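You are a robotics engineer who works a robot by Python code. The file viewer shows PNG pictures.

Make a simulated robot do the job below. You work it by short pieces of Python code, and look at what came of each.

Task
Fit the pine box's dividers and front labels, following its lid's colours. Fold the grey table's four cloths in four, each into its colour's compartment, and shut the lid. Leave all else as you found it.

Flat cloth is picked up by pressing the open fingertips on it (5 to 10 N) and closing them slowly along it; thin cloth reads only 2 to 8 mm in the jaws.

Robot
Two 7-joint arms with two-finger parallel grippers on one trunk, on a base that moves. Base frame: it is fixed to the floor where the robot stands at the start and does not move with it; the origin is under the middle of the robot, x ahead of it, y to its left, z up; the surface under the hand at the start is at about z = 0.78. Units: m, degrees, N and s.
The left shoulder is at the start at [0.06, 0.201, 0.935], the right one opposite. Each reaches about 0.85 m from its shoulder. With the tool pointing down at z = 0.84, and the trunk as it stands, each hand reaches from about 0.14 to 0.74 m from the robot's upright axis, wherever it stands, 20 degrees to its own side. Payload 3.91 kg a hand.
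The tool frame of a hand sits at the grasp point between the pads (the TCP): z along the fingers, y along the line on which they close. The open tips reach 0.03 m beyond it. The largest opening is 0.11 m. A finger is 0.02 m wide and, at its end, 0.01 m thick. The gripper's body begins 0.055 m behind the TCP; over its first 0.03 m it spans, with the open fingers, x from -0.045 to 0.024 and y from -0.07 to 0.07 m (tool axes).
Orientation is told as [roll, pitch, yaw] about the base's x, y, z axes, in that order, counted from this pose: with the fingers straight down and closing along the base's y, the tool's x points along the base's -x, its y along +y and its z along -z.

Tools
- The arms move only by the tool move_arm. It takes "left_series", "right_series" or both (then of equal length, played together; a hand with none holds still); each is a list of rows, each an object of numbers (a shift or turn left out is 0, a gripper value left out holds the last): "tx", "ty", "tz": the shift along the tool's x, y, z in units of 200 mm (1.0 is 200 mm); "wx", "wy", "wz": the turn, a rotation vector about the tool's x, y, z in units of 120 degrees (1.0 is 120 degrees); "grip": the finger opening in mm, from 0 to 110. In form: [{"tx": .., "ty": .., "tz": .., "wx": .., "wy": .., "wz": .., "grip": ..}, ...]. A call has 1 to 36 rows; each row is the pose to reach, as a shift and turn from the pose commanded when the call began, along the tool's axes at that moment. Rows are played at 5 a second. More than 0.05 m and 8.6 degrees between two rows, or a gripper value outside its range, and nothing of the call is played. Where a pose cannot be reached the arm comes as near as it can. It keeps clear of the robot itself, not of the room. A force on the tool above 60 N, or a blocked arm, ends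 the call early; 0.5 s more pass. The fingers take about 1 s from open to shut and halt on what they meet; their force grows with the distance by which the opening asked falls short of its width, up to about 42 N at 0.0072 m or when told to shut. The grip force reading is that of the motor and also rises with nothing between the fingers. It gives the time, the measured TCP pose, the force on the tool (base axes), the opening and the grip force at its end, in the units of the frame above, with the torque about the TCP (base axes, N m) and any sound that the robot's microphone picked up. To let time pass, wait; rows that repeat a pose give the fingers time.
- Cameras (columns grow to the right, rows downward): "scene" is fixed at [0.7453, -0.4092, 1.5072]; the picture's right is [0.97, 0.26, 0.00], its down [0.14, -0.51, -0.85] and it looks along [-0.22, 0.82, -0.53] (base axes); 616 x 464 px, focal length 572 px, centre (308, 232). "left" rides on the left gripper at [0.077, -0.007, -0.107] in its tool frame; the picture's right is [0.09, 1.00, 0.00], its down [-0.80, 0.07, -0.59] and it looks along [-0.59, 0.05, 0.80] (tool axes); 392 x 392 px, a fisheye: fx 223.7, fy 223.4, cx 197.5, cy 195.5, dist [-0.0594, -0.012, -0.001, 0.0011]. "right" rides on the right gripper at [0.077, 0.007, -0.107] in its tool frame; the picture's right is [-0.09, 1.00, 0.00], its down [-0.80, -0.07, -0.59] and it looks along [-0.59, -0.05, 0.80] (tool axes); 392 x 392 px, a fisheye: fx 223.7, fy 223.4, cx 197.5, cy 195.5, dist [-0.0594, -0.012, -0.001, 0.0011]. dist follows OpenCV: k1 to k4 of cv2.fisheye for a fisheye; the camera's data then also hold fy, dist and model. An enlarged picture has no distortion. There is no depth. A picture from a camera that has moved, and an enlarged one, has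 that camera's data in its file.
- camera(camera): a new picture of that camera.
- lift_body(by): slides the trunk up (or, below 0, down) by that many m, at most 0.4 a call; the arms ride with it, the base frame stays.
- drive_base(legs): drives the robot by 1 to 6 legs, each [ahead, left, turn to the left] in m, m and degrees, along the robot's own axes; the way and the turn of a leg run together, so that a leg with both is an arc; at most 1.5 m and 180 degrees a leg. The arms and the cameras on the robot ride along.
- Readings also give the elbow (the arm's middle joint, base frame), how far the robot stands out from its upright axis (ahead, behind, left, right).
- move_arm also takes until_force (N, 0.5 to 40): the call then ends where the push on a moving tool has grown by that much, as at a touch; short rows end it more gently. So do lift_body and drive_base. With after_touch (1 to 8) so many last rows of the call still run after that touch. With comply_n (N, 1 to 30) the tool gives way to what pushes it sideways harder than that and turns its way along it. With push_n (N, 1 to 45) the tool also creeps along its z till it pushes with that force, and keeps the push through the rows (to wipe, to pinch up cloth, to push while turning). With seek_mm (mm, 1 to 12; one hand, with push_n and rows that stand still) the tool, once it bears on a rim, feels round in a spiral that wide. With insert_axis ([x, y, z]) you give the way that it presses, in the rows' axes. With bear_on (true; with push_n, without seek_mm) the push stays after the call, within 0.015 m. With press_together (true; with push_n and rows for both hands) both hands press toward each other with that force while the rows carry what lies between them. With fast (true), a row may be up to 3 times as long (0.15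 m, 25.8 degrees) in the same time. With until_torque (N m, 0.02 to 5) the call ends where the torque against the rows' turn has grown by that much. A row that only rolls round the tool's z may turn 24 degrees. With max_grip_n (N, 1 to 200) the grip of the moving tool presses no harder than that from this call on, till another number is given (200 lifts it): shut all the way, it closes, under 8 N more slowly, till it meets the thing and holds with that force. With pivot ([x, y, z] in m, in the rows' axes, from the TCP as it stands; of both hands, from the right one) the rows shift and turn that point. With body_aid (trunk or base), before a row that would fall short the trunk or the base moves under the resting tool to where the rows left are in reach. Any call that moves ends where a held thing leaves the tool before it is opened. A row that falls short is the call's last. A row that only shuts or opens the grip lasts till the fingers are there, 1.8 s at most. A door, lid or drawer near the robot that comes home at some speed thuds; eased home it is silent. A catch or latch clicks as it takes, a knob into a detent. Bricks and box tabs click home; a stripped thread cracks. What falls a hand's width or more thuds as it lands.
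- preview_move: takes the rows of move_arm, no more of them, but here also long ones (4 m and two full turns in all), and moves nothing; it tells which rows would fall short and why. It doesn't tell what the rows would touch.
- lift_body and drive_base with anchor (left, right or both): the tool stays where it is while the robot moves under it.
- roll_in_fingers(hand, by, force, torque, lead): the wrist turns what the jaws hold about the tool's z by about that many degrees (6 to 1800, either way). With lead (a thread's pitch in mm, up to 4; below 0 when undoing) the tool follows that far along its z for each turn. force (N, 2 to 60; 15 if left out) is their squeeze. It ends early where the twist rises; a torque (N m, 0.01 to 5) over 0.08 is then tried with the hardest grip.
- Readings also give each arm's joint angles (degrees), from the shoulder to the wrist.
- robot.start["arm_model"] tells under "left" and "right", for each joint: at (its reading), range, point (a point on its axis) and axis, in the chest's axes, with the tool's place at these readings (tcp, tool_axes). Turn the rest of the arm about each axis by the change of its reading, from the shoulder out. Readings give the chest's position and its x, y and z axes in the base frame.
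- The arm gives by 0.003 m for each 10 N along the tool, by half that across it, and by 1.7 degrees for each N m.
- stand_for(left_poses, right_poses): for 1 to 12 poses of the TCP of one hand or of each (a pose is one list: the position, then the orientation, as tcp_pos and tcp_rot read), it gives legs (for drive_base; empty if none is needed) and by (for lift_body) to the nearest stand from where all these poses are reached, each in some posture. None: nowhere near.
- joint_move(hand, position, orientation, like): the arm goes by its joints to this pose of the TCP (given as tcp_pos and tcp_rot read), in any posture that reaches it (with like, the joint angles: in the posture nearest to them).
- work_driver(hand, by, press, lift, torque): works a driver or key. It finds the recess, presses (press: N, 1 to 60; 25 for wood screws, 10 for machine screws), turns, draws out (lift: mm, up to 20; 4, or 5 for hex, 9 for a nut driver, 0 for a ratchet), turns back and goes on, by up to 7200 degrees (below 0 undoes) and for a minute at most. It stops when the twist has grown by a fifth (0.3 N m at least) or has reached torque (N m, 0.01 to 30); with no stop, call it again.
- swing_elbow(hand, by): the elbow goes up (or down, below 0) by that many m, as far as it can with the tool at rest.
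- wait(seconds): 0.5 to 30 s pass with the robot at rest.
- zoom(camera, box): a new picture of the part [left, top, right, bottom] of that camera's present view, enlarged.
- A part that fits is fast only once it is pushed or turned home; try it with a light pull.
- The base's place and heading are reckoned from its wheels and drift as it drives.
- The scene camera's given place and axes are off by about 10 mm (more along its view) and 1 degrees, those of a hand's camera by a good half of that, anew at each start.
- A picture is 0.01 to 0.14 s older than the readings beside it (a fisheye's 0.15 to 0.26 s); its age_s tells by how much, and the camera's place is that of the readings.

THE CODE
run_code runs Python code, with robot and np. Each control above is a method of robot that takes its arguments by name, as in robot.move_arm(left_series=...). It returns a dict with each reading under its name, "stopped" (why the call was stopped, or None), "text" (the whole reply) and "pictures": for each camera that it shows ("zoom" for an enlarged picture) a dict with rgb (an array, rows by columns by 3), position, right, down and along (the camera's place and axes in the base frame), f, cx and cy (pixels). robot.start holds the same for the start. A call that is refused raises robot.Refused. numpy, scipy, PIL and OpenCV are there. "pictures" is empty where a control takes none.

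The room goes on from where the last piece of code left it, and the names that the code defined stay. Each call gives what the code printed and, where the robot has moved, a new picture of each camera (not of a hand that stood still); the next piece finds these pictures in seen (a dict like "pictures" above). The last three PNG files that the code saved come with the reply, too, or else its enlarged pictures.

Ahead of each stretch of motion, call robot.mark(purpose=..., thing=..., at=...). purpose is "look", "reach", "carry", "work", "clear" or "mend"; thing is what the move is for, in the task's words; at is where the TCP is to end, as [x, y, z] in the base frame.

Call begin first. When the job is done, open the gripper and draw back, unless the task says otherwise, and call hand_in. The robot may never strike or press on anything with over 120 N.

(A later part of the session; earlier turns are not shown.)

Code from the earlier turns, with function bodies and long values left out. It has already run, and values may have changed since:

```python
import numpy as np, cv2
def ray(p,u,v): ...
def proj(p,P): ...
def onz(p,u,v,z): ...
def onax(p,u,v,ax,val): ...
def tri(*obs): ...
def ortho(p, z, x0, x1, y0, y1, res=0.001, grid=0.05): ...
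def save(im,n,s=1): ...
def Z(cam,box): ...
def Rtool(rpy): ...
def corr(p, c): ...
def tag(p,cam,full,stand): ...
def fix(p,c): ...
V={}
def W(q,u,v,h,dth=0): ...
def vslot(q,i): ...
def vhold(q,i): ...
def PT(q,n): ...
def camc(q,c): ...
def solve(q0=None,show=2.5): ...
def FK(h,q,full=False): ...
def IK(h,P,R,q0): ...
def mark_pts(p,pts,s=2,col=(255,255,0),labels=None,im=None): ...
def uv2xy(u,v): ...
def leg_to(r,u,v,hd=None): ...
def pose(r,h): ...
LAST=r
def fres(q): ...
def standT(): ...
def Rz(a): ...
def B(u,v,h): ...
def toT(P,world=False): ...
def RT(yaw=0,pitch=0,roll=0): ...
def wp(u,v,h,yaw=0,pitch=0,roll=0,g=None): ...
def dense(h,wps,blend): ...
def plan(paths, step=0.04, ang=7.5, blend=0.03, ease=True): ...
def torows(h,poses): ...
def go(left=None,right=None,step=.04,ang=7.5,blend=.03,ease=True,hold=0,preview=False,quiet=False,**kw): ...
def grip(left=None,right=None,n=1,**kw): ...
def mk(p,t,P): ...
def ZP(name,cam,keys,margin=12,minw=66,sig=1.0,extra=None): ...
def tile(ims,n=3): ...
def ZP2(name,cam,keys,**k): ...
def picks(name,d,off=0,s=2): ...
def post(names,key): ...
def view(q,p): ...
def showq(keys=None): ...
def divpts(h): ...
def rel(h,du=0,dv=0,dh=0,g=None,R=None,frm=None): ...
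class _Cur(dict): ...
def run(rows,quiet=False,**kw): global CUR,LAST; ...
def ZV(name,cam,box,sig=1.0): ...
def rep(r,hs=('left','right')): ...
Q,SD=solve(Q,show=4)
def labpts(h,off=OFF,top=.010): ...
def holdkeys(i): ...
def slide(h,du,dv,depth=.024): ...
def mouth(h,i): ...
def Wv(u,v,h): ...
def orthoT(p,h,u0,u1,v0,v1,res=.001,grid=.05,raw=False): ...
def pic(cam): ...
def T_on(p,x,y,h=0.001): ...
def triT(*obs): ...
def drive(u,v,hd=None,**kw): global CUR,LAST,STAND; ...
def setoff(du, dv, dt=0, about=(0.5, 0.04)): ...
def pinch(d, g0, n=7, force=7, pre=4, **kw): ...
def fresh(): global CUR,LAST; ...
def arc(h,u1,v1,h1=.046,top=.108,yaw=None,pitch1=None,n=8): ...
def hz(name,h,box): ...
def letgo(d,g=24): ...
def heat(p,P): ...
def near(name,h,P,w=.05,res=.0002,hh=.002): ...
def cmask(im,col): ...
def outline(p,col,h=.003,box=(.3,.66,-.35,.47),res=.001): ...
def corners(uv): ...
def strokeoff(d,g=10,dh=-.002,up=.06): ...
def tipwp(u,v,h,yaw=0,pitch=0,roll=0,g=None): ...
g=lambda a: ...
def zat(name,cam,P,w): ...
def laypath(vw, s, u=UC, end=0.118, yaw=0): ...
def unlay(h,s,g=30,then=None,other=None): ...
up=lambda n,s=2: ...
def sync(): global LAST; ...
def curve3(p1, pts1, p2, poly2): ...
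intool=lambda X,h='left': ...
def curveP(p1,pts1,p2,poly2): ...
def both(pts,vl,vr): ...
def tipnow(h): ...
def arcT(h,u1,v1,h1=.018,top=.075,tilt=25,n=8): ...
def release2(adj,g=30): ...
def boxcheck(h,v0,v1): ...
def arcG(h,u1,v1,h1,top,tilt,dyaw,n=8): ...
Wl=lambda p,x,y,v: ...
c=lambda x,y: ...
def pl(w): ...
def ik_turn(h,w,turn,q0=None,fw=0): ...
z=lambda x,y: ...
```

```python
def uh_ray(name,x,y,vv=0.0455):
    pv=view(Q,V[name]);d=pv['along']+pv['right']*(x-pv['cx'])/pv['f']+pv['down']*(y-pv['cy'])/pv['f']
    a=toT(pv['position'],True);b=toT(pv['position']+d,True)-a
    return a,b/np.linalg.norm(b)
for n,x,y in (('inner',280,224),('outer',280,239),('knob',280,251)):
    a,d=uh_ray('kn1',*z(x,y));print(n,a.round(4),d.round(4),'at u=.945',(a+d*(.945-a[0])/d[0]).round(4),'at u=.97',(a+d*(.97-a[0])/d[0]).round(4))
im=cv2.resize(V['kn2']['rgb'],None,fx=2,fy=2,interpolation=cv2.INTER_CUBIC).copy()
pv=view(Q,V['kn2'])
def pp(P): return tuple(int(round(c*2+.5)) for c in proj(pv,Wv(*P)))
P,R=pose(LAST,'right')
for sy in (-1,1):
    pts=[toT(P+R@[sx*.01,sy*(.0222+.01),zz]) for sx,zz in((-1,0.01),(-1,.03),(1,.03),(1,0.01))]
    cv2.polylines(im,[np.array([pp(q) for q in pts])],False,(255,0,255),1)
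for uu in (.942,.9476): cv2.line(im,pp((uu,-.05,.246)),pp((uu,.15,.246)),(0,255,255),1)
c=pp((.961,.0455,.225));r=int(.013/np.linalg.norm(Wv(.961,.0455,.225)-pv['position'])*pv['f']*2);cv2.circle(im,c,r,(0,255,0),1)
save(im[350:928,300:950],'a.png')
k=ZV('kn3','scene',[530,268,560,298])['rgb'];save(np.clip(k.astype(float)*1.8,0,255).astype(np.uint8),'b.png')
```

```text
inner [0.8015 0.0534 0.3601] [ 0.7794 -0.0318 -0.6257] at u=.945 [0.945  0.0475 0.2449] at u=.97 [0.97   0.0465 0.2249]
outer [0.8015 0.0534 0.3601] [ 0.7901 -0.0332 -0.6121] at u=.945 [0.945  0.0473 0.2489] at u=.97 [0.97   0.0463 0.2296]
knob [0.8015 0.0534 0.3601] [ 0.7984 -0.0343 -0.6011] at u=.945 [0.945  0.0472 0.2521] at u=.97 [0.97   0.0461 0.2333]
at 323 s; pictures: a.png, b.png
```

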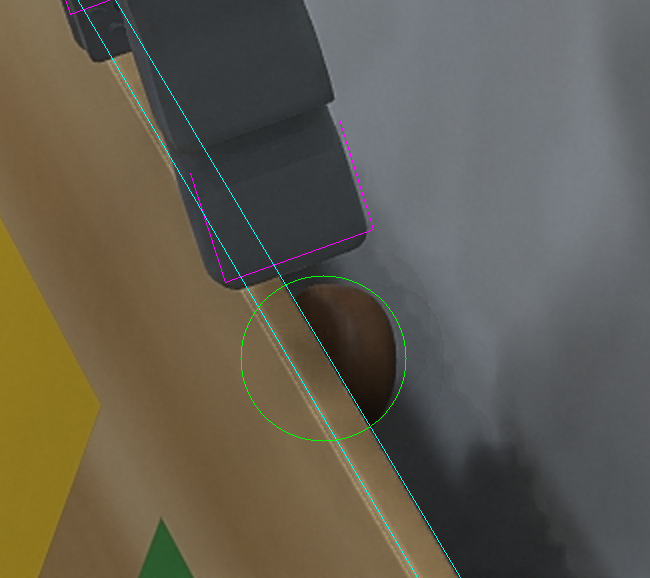

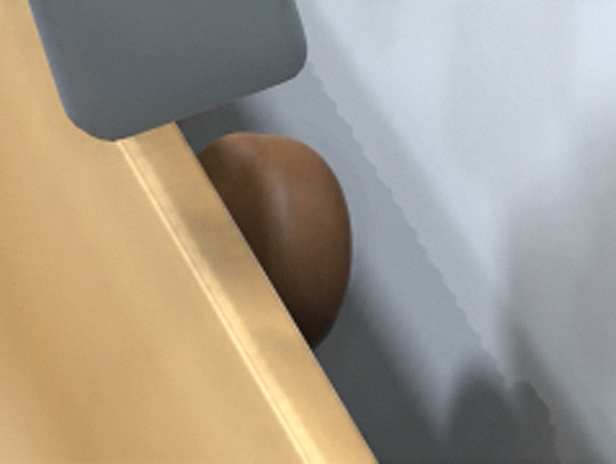

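```python
VK=0.0462
mk('reach','lid of the pine box (knob)',tipwp(0.9605,VK,0.2185,0,-21)[0])
pts=[(0.947,0.266,25,43),(0.957,0.260,25,42),(0.9625,0.251,25,41),(0.9645,0.242,25,40),(0.9635,0.233,23.5,39),(0.962,0.225,22,38),(0.9605,0.2185,21,38)]
r=run({'right':torows('right',[tipwp(u,VK,h,0,-t,0,g) for u,h,t,g in pts])},until_force=7,max_grip_n=15)
fresh();print(tipnow('right'))
save(hz('kn4','right',[130,110,270,250]),'b.png')
save(np.clip(ZV('kn5','scene',[490,230,590,305])['rgb']*1.5,0,255).astype(np.uint8),'c.png')
```

```text
STOPPED: stopped in row 7 (right hand): the force on the tool changed by as much as was asked; the commanded pose now lies on the row's line, as far along as the tool got
right t=326.0 uvh [0.9514 0.0468 0.2539] rpy [ -0.1 -22.3   0.1] F [ 0.4 -0.1  0.8] gap 0.0403 gf 0.1 q [-11, 68, -13, 29, -16, 65, 22]
[0.96275968 0.04678951 0.22618697]
at 326 s; pictures: scene, right, b.png, c.png
```

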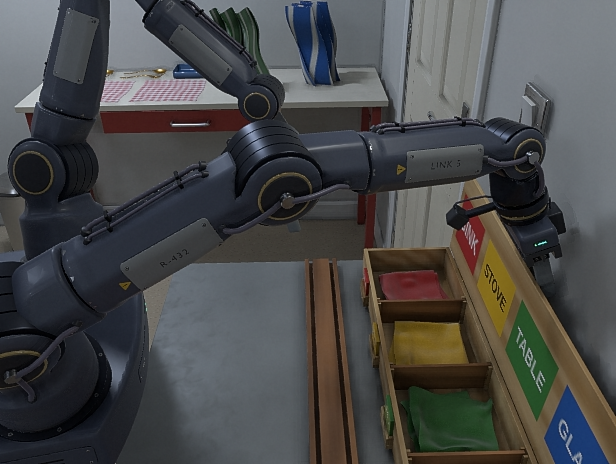

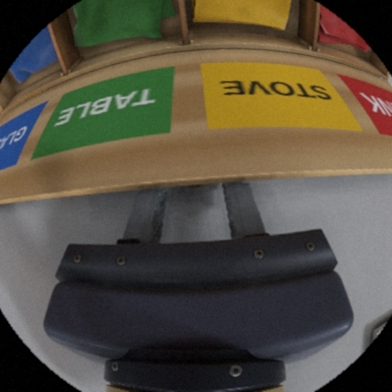

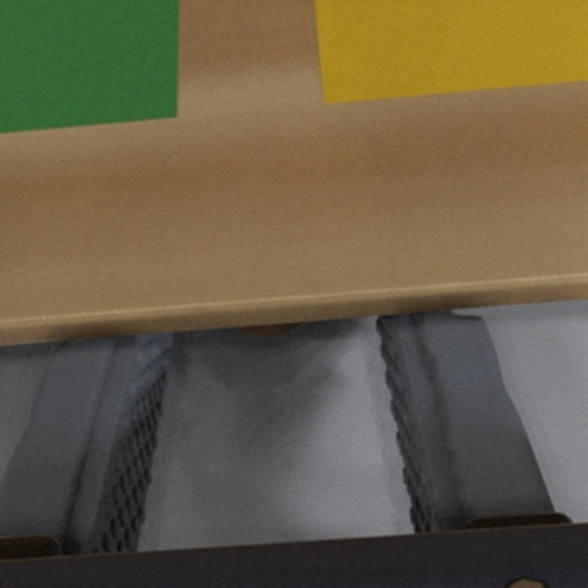

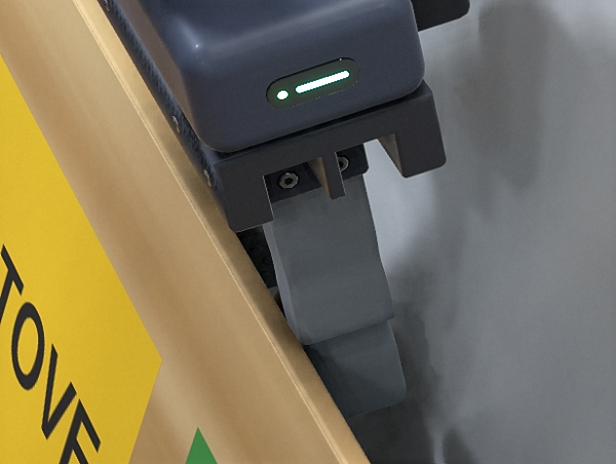

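```python
print(r['text'])
HG=np.array([0.923,0.0665])
def lidp(a,s,m): a=np.radians(a);return HG+s*np.array([-np.cos(a),np.sin(a)])+m*np.array([np.sin(a),np.cos(a)])
for n,x,y in (('inner',280,303),('outer',280,324),('knob',280,335)):
    a,d=uh_ray('kn4',*z(x,y));print(n,'at h=.2455',(a+d*(.2455-a[2])/d[2]).round(4))
def overlay(name,a,sc=2):
    im=cv2.resize(V[name]['rgb'],None,fx=sc,fy=sc,interpolation=cv2.INTER_CUBIC);im=np.clip(im*1.5,0,255).astype(np.uint8)
    pv=view(Q,V[name]);pp=lambda P:tuple(int(round((c+.5)*sc-.5)) for c in proj(pv,Wv(*P)))
    P,R=pose(LAST,'right');g=LAST['right_finger_gap']/2
    pts=[toT(P+R@[sx*.01,-(g+.01),zz]) for sx,zz in((-1,-0.02),(-1,.03),(1,.03),(1,-0.02))]
    cv2.polylines(im,[np.array([pp(q) for q in pts])],False,(255,0,255),1)
    for m in (0,.006):
        u,h=lidp(a,.18,m);cv2.line(im,pp((u,-.05,h)),pp((u,.15,h)),(0,255,255),1)
    u,h=lidp(a,.1627,.0221);cv2.circle(im,pp((u,.0455,h)),4,(0,255,0),1)
    return im
save(overlay('kn5',95),'a.png')
```

```text
time_s: 326.0
left_tcp_pos: [0.4968, 0.437, 1.0078]
left_tcp_rot: [0.0, -15.2, 0.7]
left_force: [0.9, 1.3, -0.6]
left_wrist_torque: [-0.17, 0.09, -0.04]
left_finger_gap: 0.0605
left_gripper_force: 0.0
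left_joint angles: [-22.0, 25.2, -13.1, 111.2, -16.8, 34.0, -6.4]
left_elbow: [0.205, 0.412, 1.41]
right_tcp_pos: [0.8994, 0.3094, 1.0319]
right_tcp_rot: [-0.1, -22.3, 16.1]
right_force: [0.4, 0.0, 0.8]
right_wrist_torque: [0.0, 0.03, 0.0]
right_finger_gap: 0.0403
right_gripper_force: 0.1
right_joint angles: [-11.4, 67.8, -12.9, 29.1, -16.2, 64.9, 21.6]
right_elbow: [0.569, 0.106, 1.246]
right joints allow a turn about the tool's z of: [160.0, -200.0]
trunk travel left (down, up): [-0.549, 0.041]
robot x, y, heading: [0.1597, 0.0965, 28.4]
stands out: [0.78, 0.29, 0.32, 0.29]
chest position: [0.1596, 0.0962, 1.1041]
chest axes: [[0.8785, 0.4778, -0.0024], [-0.4778, 0.8785, -0.0001], [0.0021, 0.0012, 1.0]]
stopped in row 7 (right hand): the force on the tool changed by as much as was asked; the commanded pose now lies on the row's line, as far along as the tool got
inner at h=.2455 [0.9402 0.0495 0.2455]
outer at h=.2455 [0.946  0.0491 0.2455]
knob at h=.2455 [0.9493 0.0488 0.2455]
at 326 s; pictures: a.png
```

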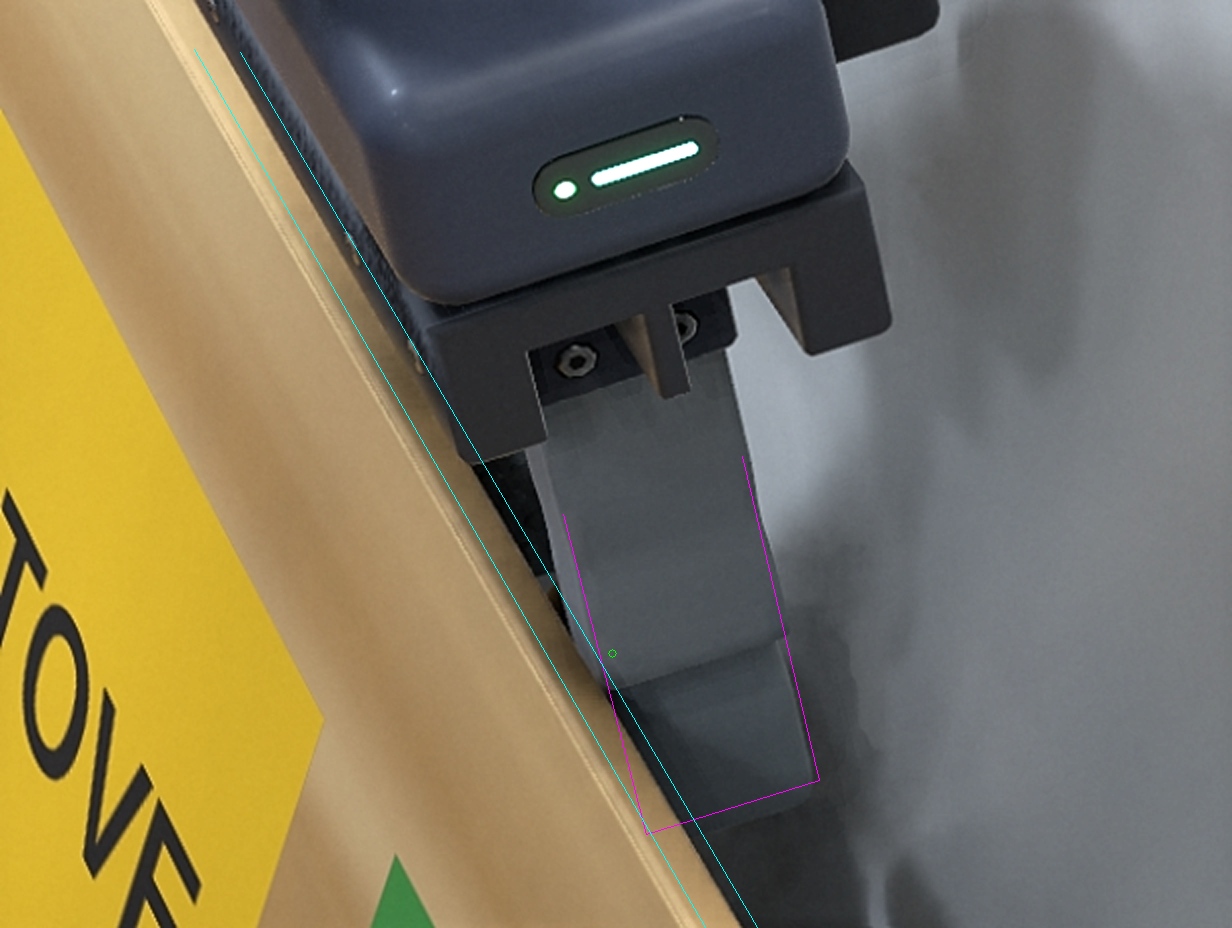

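```python
mk('reach','lid of the pine box (knob)',tipwp(0.9615,VK,0.2178,0,-21)[0])
pts=[(0.9652,0.2272,22),(0.9672,0.2270,21.8),(0.9680,0.2240,21.5),(0.9668,0.2212,21.2),(0.9642,0.2190,21),(0.9615,0.2178,21)]
r=run({'right':torows('right',[tipwp(u,VK,h,0,-t,0) for u,h,t in pts])},until_force=5)
fresh();print(tipnow('right'))
save(hz('kn6','right',[130,110,270,250]),'b.png')
ZV('kn7','scene',[490,230,590,305]);save(overlay('kn7',93.3),'c.png')
for n,x,y in (('inner',280,303),):
    pass
```

```text
STOPPED: stopped in row 5 (right hand): the force on the tool changed by as much as was asked; the commanded pose now lies on the row's line, as far along as the tool got
right t=327.5 uvh [0.9579 0.0465 0.2512] rpy [  0.2 -21.5  -0. ] F [ 0.3  0.3 -0.5] gap 0.043 gf 0.1 q [-10, 71, -12, 23, -16, 68, 20]
[0.9689363  0.04660014 0.22333087]
at 328 s; pictures: scene, right, b.png, c.png
```

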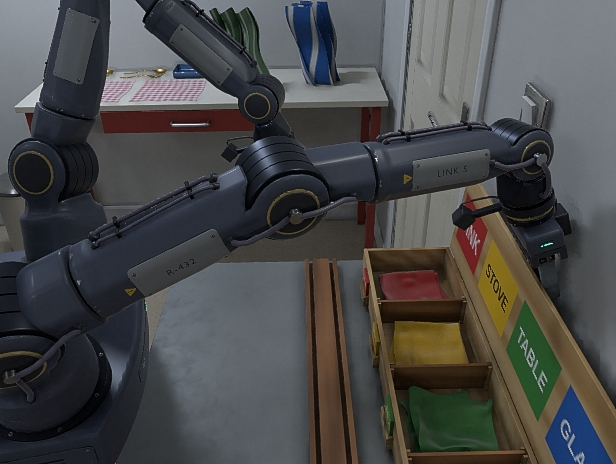

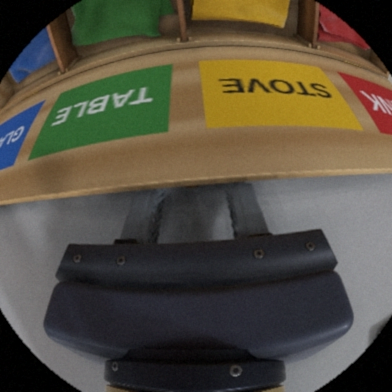

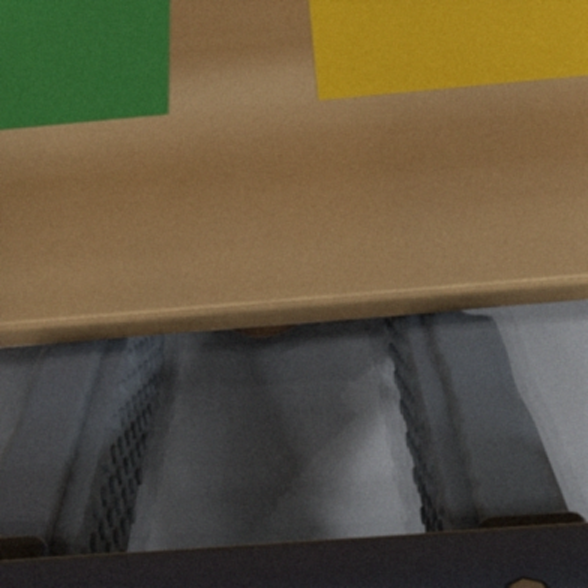

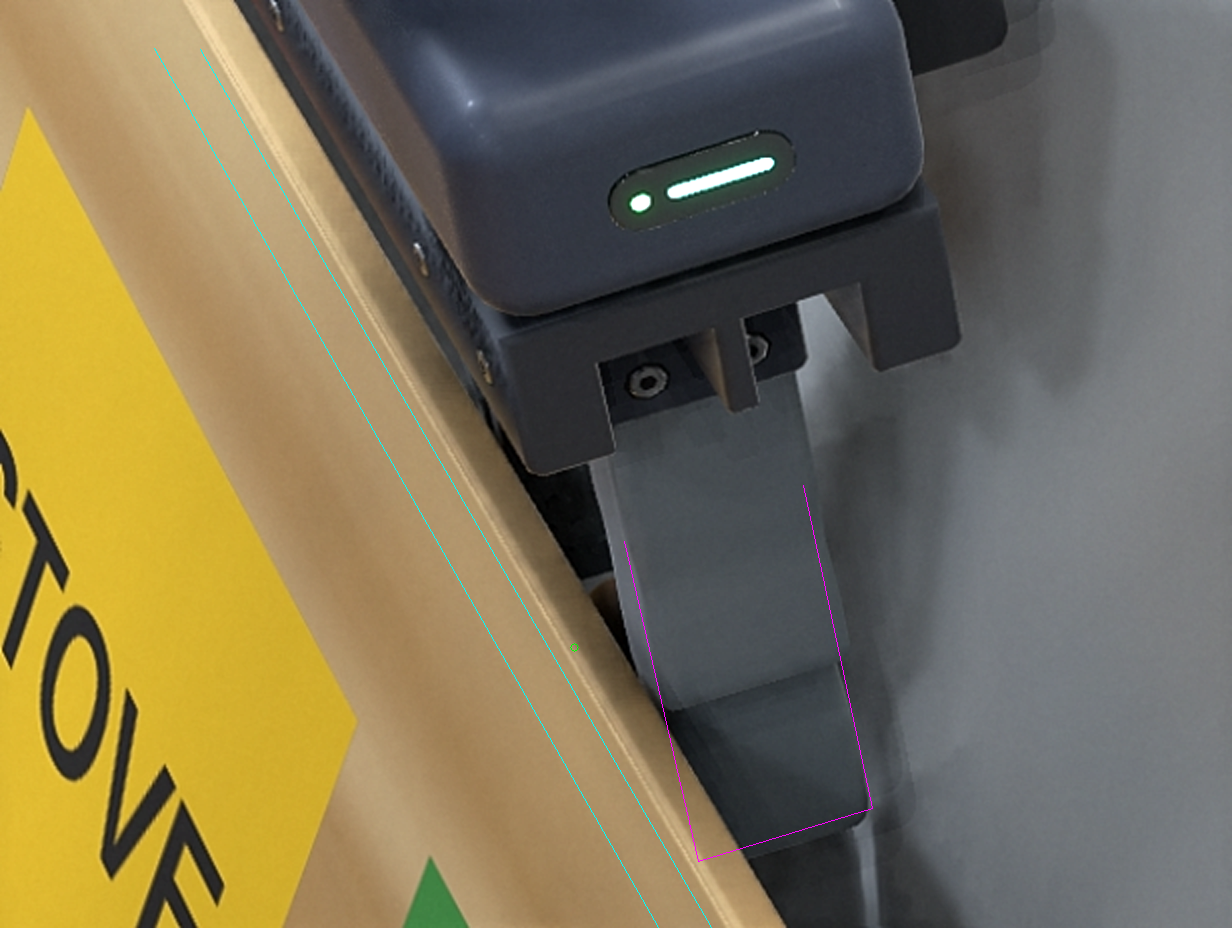

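```python
def piv(u,h,t,p,v=None,g=None):
    R=RT(0,-t,0);return (B(u,VK if v is None else v,h)-R@np.array(p),R,g)
pc=[0.0105,0,-0.0015]
w0=tipwp(0.9686,VK,0.2202,0,-21.5);c0=toT(w0[0]+w0[1]@pc);print(c0)
W=[tipwp(0.9688,VK,0.2216,0,-21.5),w0]
for f in (.15,.4,.7,1.): W.append(piv(c0[0]-0.0105*f,c0[2]+0.0008*f,21.5-4*f,pc))
mk('reach','lid of the pine box (knob)',W[-1][0])
r=run({'right':torows('right',W)},until_force=5)
fresh();print(tipnow('right'))
save(hz('kn8','right',[130,110,270,250]),'b.png')
ZV('kn9','scene',[490,230,590,305]);save(overlay('kn9',93),'c.png')
```

```text
[0.94728583 0.0462     0.24565989]
Traceback (most recent call last):
  File "code168", line 6, in <module>
    for f in (.15,.4,.7,1.): W.append(piv(c0[0]-0.0105*f,c0[2]+0.0008*f,21.5-4*f,pc))
                                      ~~~^^^^^^^^^^^^^^^^^^^^^^^^^^^^^^^^^^^^^^^^^^^
  File "code168", line 2, in piv
    R=RT(0,-t,0);return (B(u,VK if v is None else v,h)-R@np.array(p),R,g)
                         ~^^^^^^^^^^^^^^^^^^^^^^^^^^^^
  File "code18", line 9, in B
    R,t=standT();return R.T@(W(Q,u,v,h)-t)
                             ~^^^^^^^^^
TypeError: 'list' object is not callable
at 328 s; pictures: none, as the robot has not moved
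```

```python
import linecache
L=linecache.cache['code8'][2];src=L[36]
for l in L[37:]:
    if l.startswith(' '): src+=l
    else: break
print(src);exec(src,globals())
print(W(Q,.9,.04,.2),Wv(.9,.04,.2),toT(B(.9,.04,.2)))
```

```text
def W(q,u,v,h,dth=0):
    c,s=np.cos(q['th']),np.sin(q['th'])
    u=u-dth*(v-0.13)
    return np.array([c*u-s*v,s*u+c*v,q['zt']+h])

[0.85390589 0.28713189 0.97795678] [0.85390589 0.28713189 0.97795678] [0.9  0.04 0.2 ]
at 328 s; pictures: none, as the robot has not moved
```

```python
w0=tipwp(0.9688,VK,0.2206,0,-21.5);c0=toT(w0[0]+w0[1]@pc)
ws=[tipwp(0.9689,VK,0.2218,0,-21.5),w0]
for f in (.15,.4,.7,1.): ws.append(piv(c0[0]-0.010*f,c0[2]+0.0008*f,21.5-4*f,pc))
mk('reach','lid of the pine box (knob)',ws[-1][0])
r=run({'right':torows('right',ws)},until_force=5)
fresh();print(tipnow('right'))
save(hz('kn8','right',[130,110,270,250]),'b.png')
ZV('kn9','scene',[490,230,590,305]);save(overlay('kn9',93),'c.png')
```

```text
right t=330.2 uvh [0.9482 0.0451 0.2483] rpy [ -0.  -17.2   0.1] F [ 0.4 -0.  -0.1] gap 0.0392 gf 0.1 q [-10, 73, -11, 18, -14, 75, 19]
[0.95705762 0.04515505 0.21968487]
at 330 s; pictures: scene, right, b.png, c.png
```

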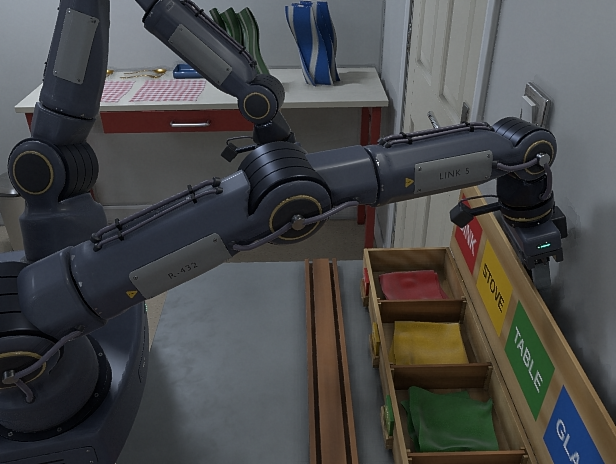

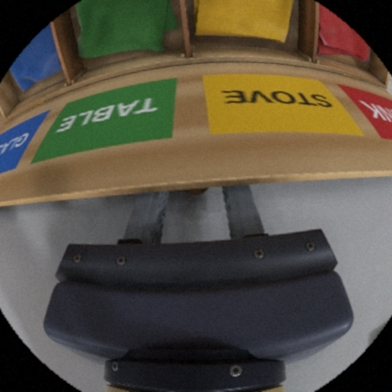

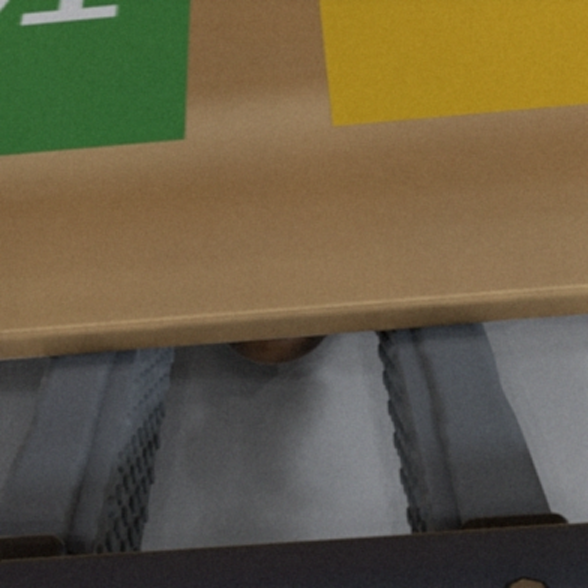

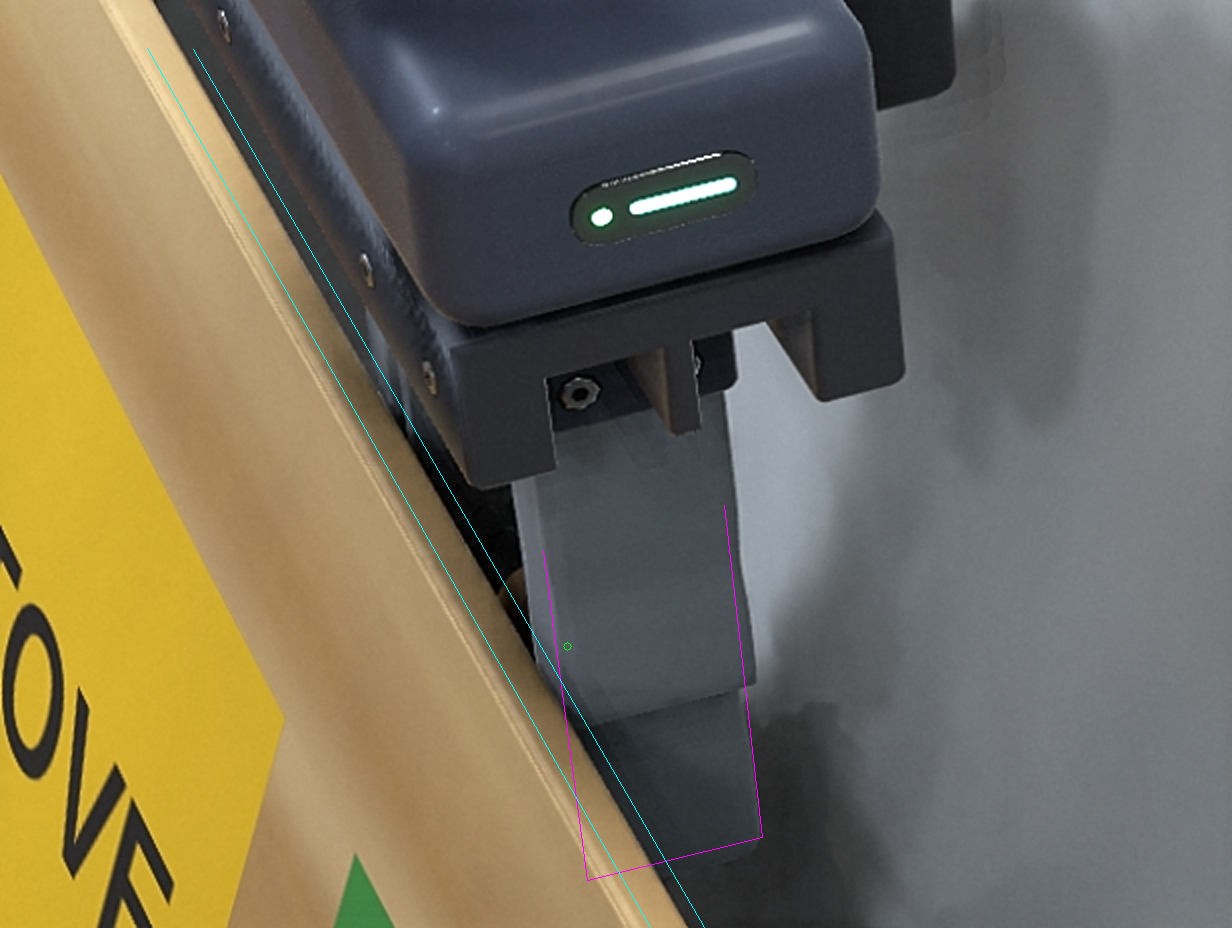

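```python
VK=0.0453
mk('reach','lid of the pine box (knob)',pose(LAST,'right')[0])
grip(right=0,max_grip_n=12)
P,R=pose(LAST,'right');A0=92.5
k0=lidp(A0,.1627,.0221);pk=R.T@(B(k0[0],toT(P)[1],k0[1])-P);print('pk',pk.round(4),'gap',LAST['right_finger_gap'])
T0=-np.degrees(np.arcsin((Rz(Q['th']).T@standT()[0]@R[:,2])[0]))*-1;print(T0)
def lidpose(a,dr=0):
    u,h=lidp(a,.1627+dr,.0221);t=T0+(28-T0)*(A0-a)/A0
    return piv(u,h,t,pk)
if 0.018<LAST['right_finger_gap']<0.032:
    ws=[lidpose(a) for a in (91,88,84,79,73.5,68,62.5,57,52.5,50)]
    mk('work','lid of the pine box',ws[-1][0])
    r=run({'right':torows('right',ws)})
    fresh()
save(hz('kn10','right',[130,110,270,250]),'b.png')
save(zat('kn11','scene',(0.84,0.045,0.2),0.08),'c.png')
```

```text
right t=332.0 uvh [0.9479 0.0461 0.2487] rpy [ -0.  -16.9   0.2] F [0.7 1.6 0.3] gap 0.0217 gf 12.4 q [-9, 73, -11, 17, -14, 76, 19]
pk [ 0.0019 -0.      0.021 ] gap 0.0217
16.899932783756018
right t=334.3 uvh [0.8276 0.0453 0.2235] rpy [  0.4 -21.9  -0. ] F [-0.3  3.2 -1.8] gap 0.0217 gf 11.9 q [-22, 48, -18, 77, -21, 41, 35]
at 334 s; pictures: scene, right, b.png, c.png
```

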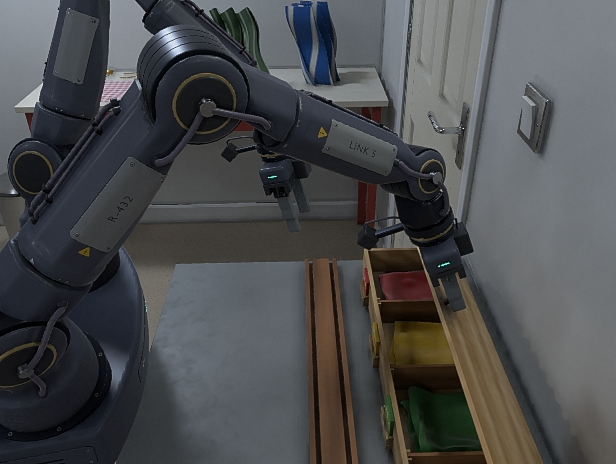

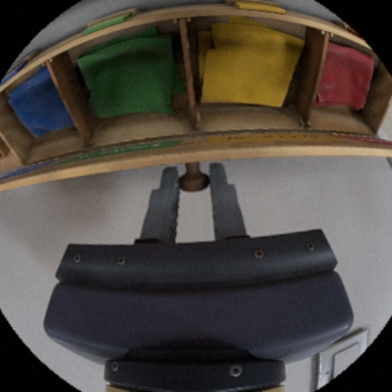

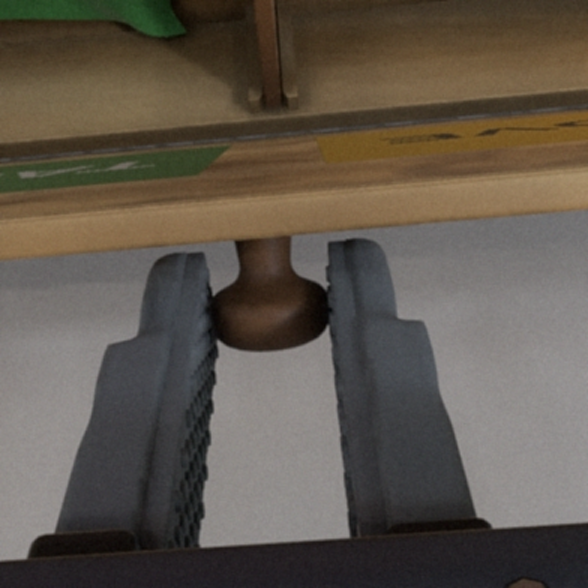

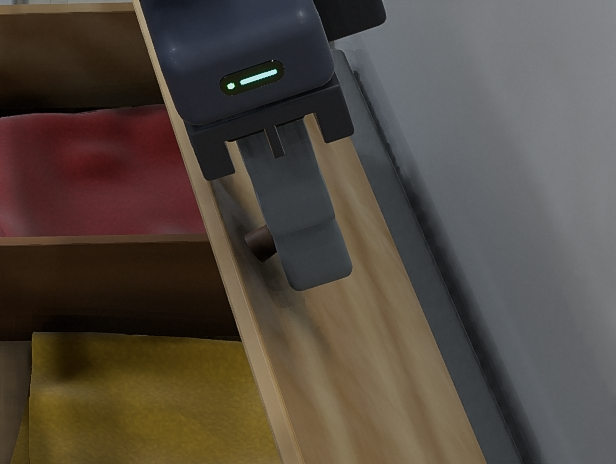

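```python
save(np.clip(cv2.resize(ZV('last','right',[0,0,392,392])['rgb'],None,fx=2,fy=2,interpolation=cv2.INTER_CUBIC)*1.4,0,255).astype(np.uint8),'a.png')
VK=0.046
mk('work','lid of the pine box',lidpose(0)[0])
r=run({'right':torows('right',[lidpose(a) for a in (47.5,43,37.5,32,26.5,21,16,11.5,8,5.5,4)])})
if not r['stopped']:
    r=run({'right':torows('right',[lidpose(a) for a in (3,2.2,1.5,0.9,0.4,0,-0.4,-0.8,-1.2)])},until_force=4.5)
print([l for l in r['text'].split('\n') if 'sound' in l or 'heard' in l or 'thud' in l or 'click' in l])
fresh();print(tipnow('right'))
save(hz('kn12','right',[100,60,300,260]),'b.png')
save(zat('kn13','scene',(0.76,-0.02,0.07),0.09),'c.png')
```

```text
right t=336.9 uvh [0.7562 0.0453 0.1193] rpy [ -0.3 -27.9  -0.1] F [ 1.9  1.9 -2.3] gap 0.0217 gf 12.1 q [-36, 57, -34, 100, -27, 10, 54]
STOPPED: stopped in row 2 (right hand): the force on the tool changed by as much as was asked; the commanded pose now lies on the row's line, as far along as the tool got
right t=337.8 uvh [0.7558 0.0453 0.1183] rpy [ -0.3 -27.9  -0.1] F [ 3.6  0.1 -2.6] gap 0.0217 gf 11.8 q [-36, 57, -34, 100, -26, 10, 54]
[]
[0.76987766 0.04510968 0.09183062]
at 338 s; pictures: scene, right, a.png, b.png, c.png
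```

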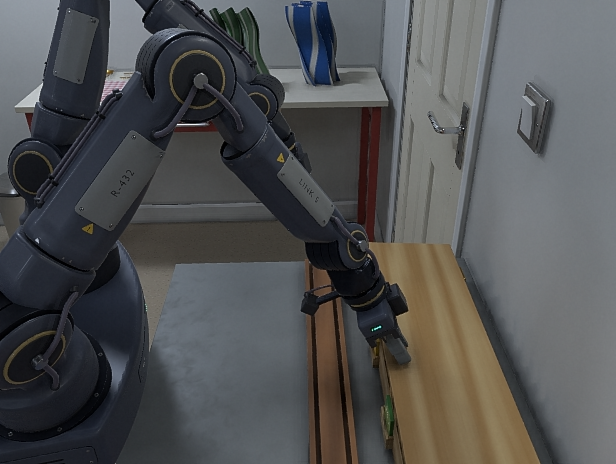

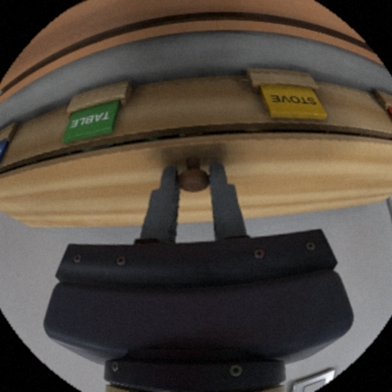

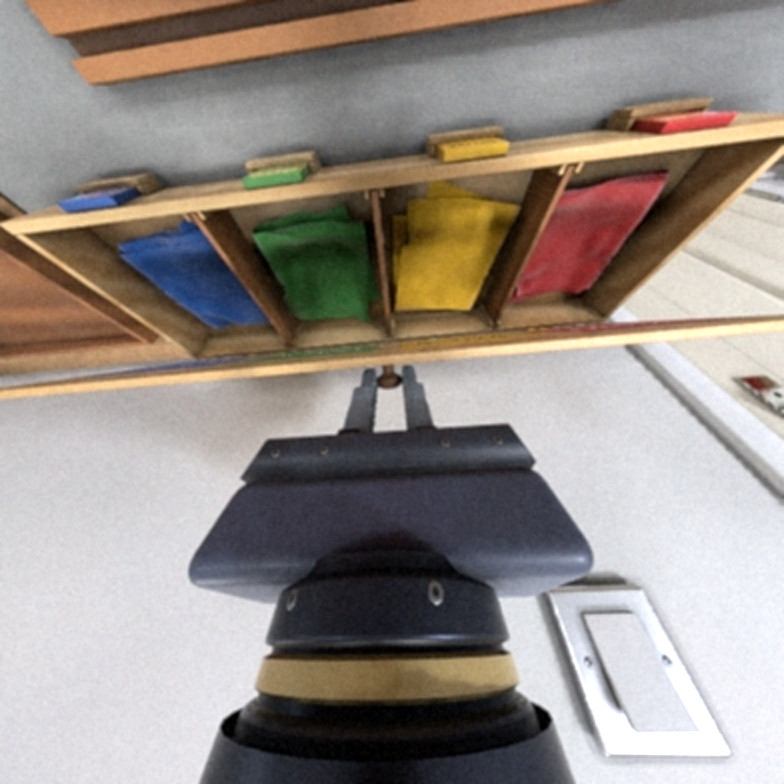

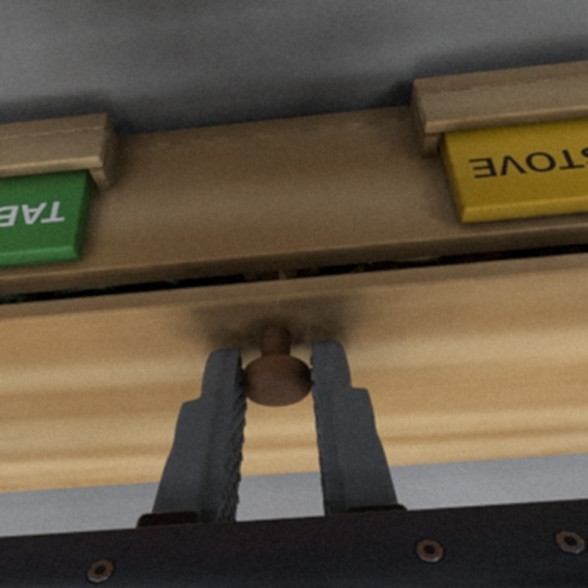

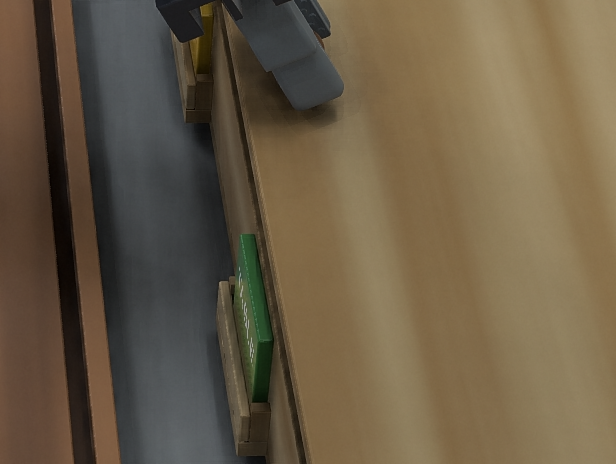

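```python
VK=0.0455
r=run({'right':torows('right',[lidpose(a,-0.0009) for a in (2.9,2.2,1.6,1.1,0.6,0.2,-0.1,-0.4)])},until_force=10)
print(r['text'].split('chest axes')[1])
fresh();print(tipnow('right'))
save(hz('kn12','right',[100,60,300,260]),'b.png')
save(zat('kn13','scene',(0.76,-0.02,0.07),0.09),'c.png')
```

```text
right t=339.6 uvh [0.7535 0.045  0.1104] rpy [  0.3 -28.2  -0.1] F [ 7. -1.  6.] gap 0.0217 gf 11.5 q [-36, 58, -35, 100, -26, 8, 54]
: [[0.8785, 0.4777, -0.0024], [-0.4777, 0.8785, -0.0002], [0.002, 0.0013, 1.0]]
[0.76765402 0.04516645 0.08400448]
at 340 s; pictures: scene, right, b.png, c.png
```

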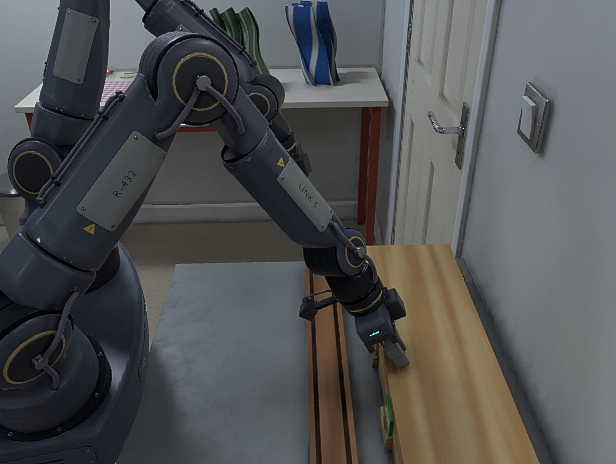

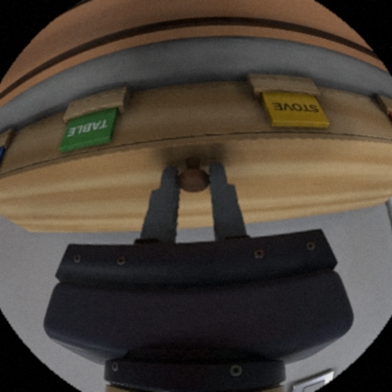

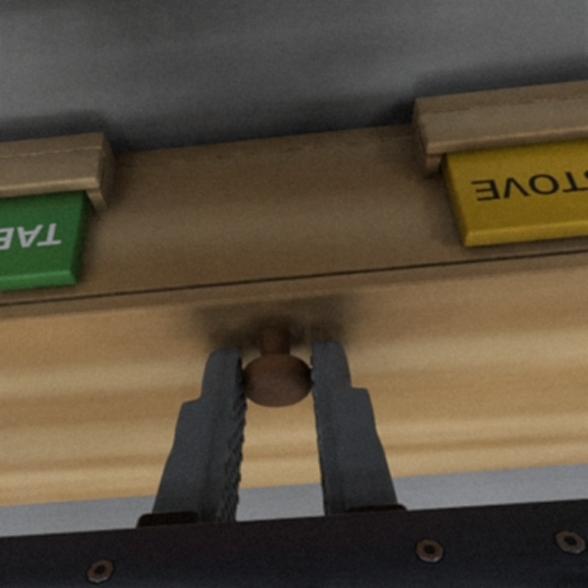

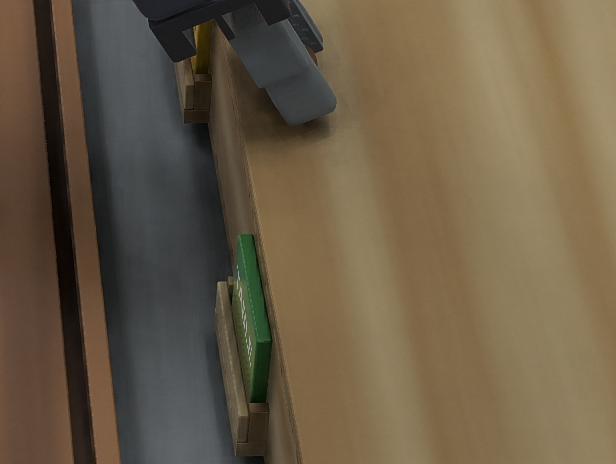

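```python
end=wp(0.60,-0.10,0.25,0,-25,0,70)
mk('clear','lid of the pine box',end[0])
grip(right=44)
go(right=[rel('right',-0.02,0,0.04,g=55),end])
fresh()
print(LAST['text'].split('chest axes')[1])
save(zat('f1','scene',(0.80,0.25,0.05),0.16),'a.png')
save(np.clip(cv2.resize(ZV('f2','right',[0,0,392,392])['rgb'],None,fx=2,fy=2,interpolation=cv2.INTER_CUBIC)*1.2,0,255).astype(np.uint8),'b.png')
save(np.clip(cv2.resize(ZV('f3','left',[0,0,392,392])['rgb'],None,fx=2,fy=2,interpolation=cv2.INTER_CUBIC)*1.2,0,255).astype(np.uint8),'c.png')
```

```text
right t=341.5 uvh [0.7548 0.0449 0.1099] rpy [  0.1 -27.7   0.5] F [0.2 0.  0.1] gap 0.0437 gf 0.1 q [-35, 58, -34, 100, -27, 9, 53]
right t=344.2 uvh [ 0.5954 -0.0995  0.2474] rpy [  0.1 -25.1  -0.2] F [ 0.3  0.1 -0.3] gap 0.0696 gf 0.1 q [-67, 8, -64, 134, -47, 25, 53]
: [[0.8785, 0.4777, -0.0014], [-0.4777, 0.8785, 0.0001], [0.0013, 0.0006, 1.0]]
at 344 s; pictures: scene, right, a.png, b.png, c.png
```

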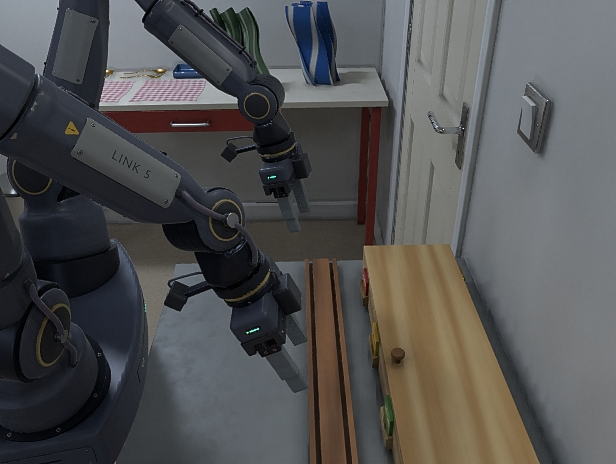

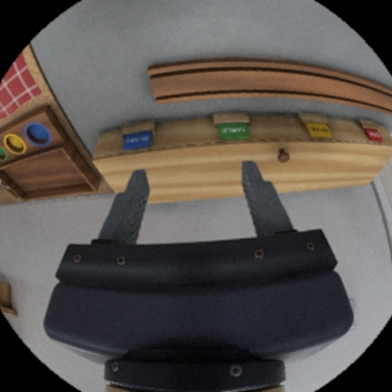

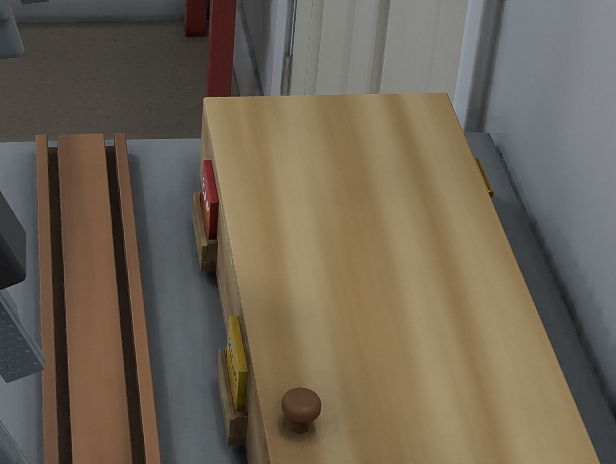

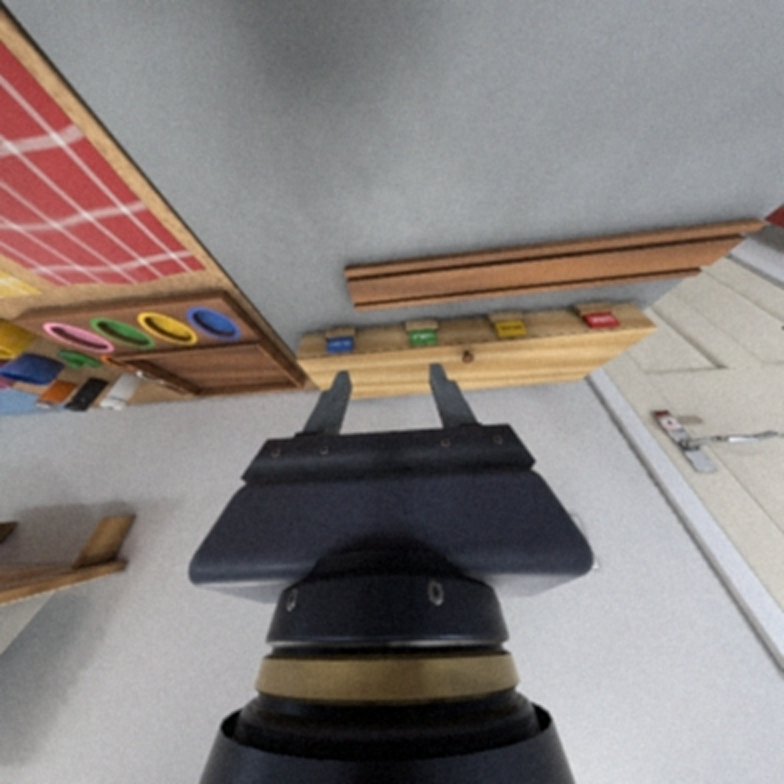

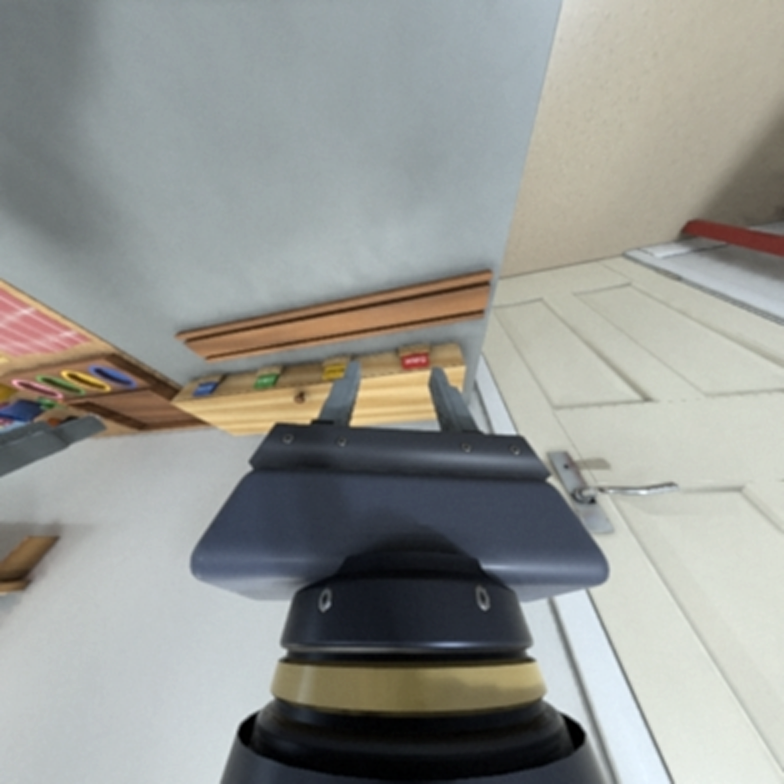

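```python
a=cv2.resize(ZV('f4','right',[85,90,245,210])['rgb'],None,fx=1.8,fy=1.8,interpolation=cv2.INTER_CUBIC)
b=cv2.resize(ZV('f5','right',[240,90,392,204])['rgb'],None,fx=1.8,fy=1.8,interpolation=cv2.INTER_CUBIC)
hh=min(a.shape[0],b.shape[0]);save(np.hstack([a[:hh],b[:hh]]),'a.png')
save(np.clip(ZV('f6','scene',[440,255,500,300])['rgb']*1.5,0,255).astype(np.uint8),'b.png')
s0=robot.start['pictures']['scene']['rgb'];s1=pic('scene')['rgb']
save(cv2.resize(np.hstack([s0[60:170,400:570],s1[60:170,400:570]]),None,fx=3.5,fy=3.5,interpolation=cv2.INTER_CUBIC),'c.png')
```

```text
at 344 s; pictures: a.png, b.png, c.png
```

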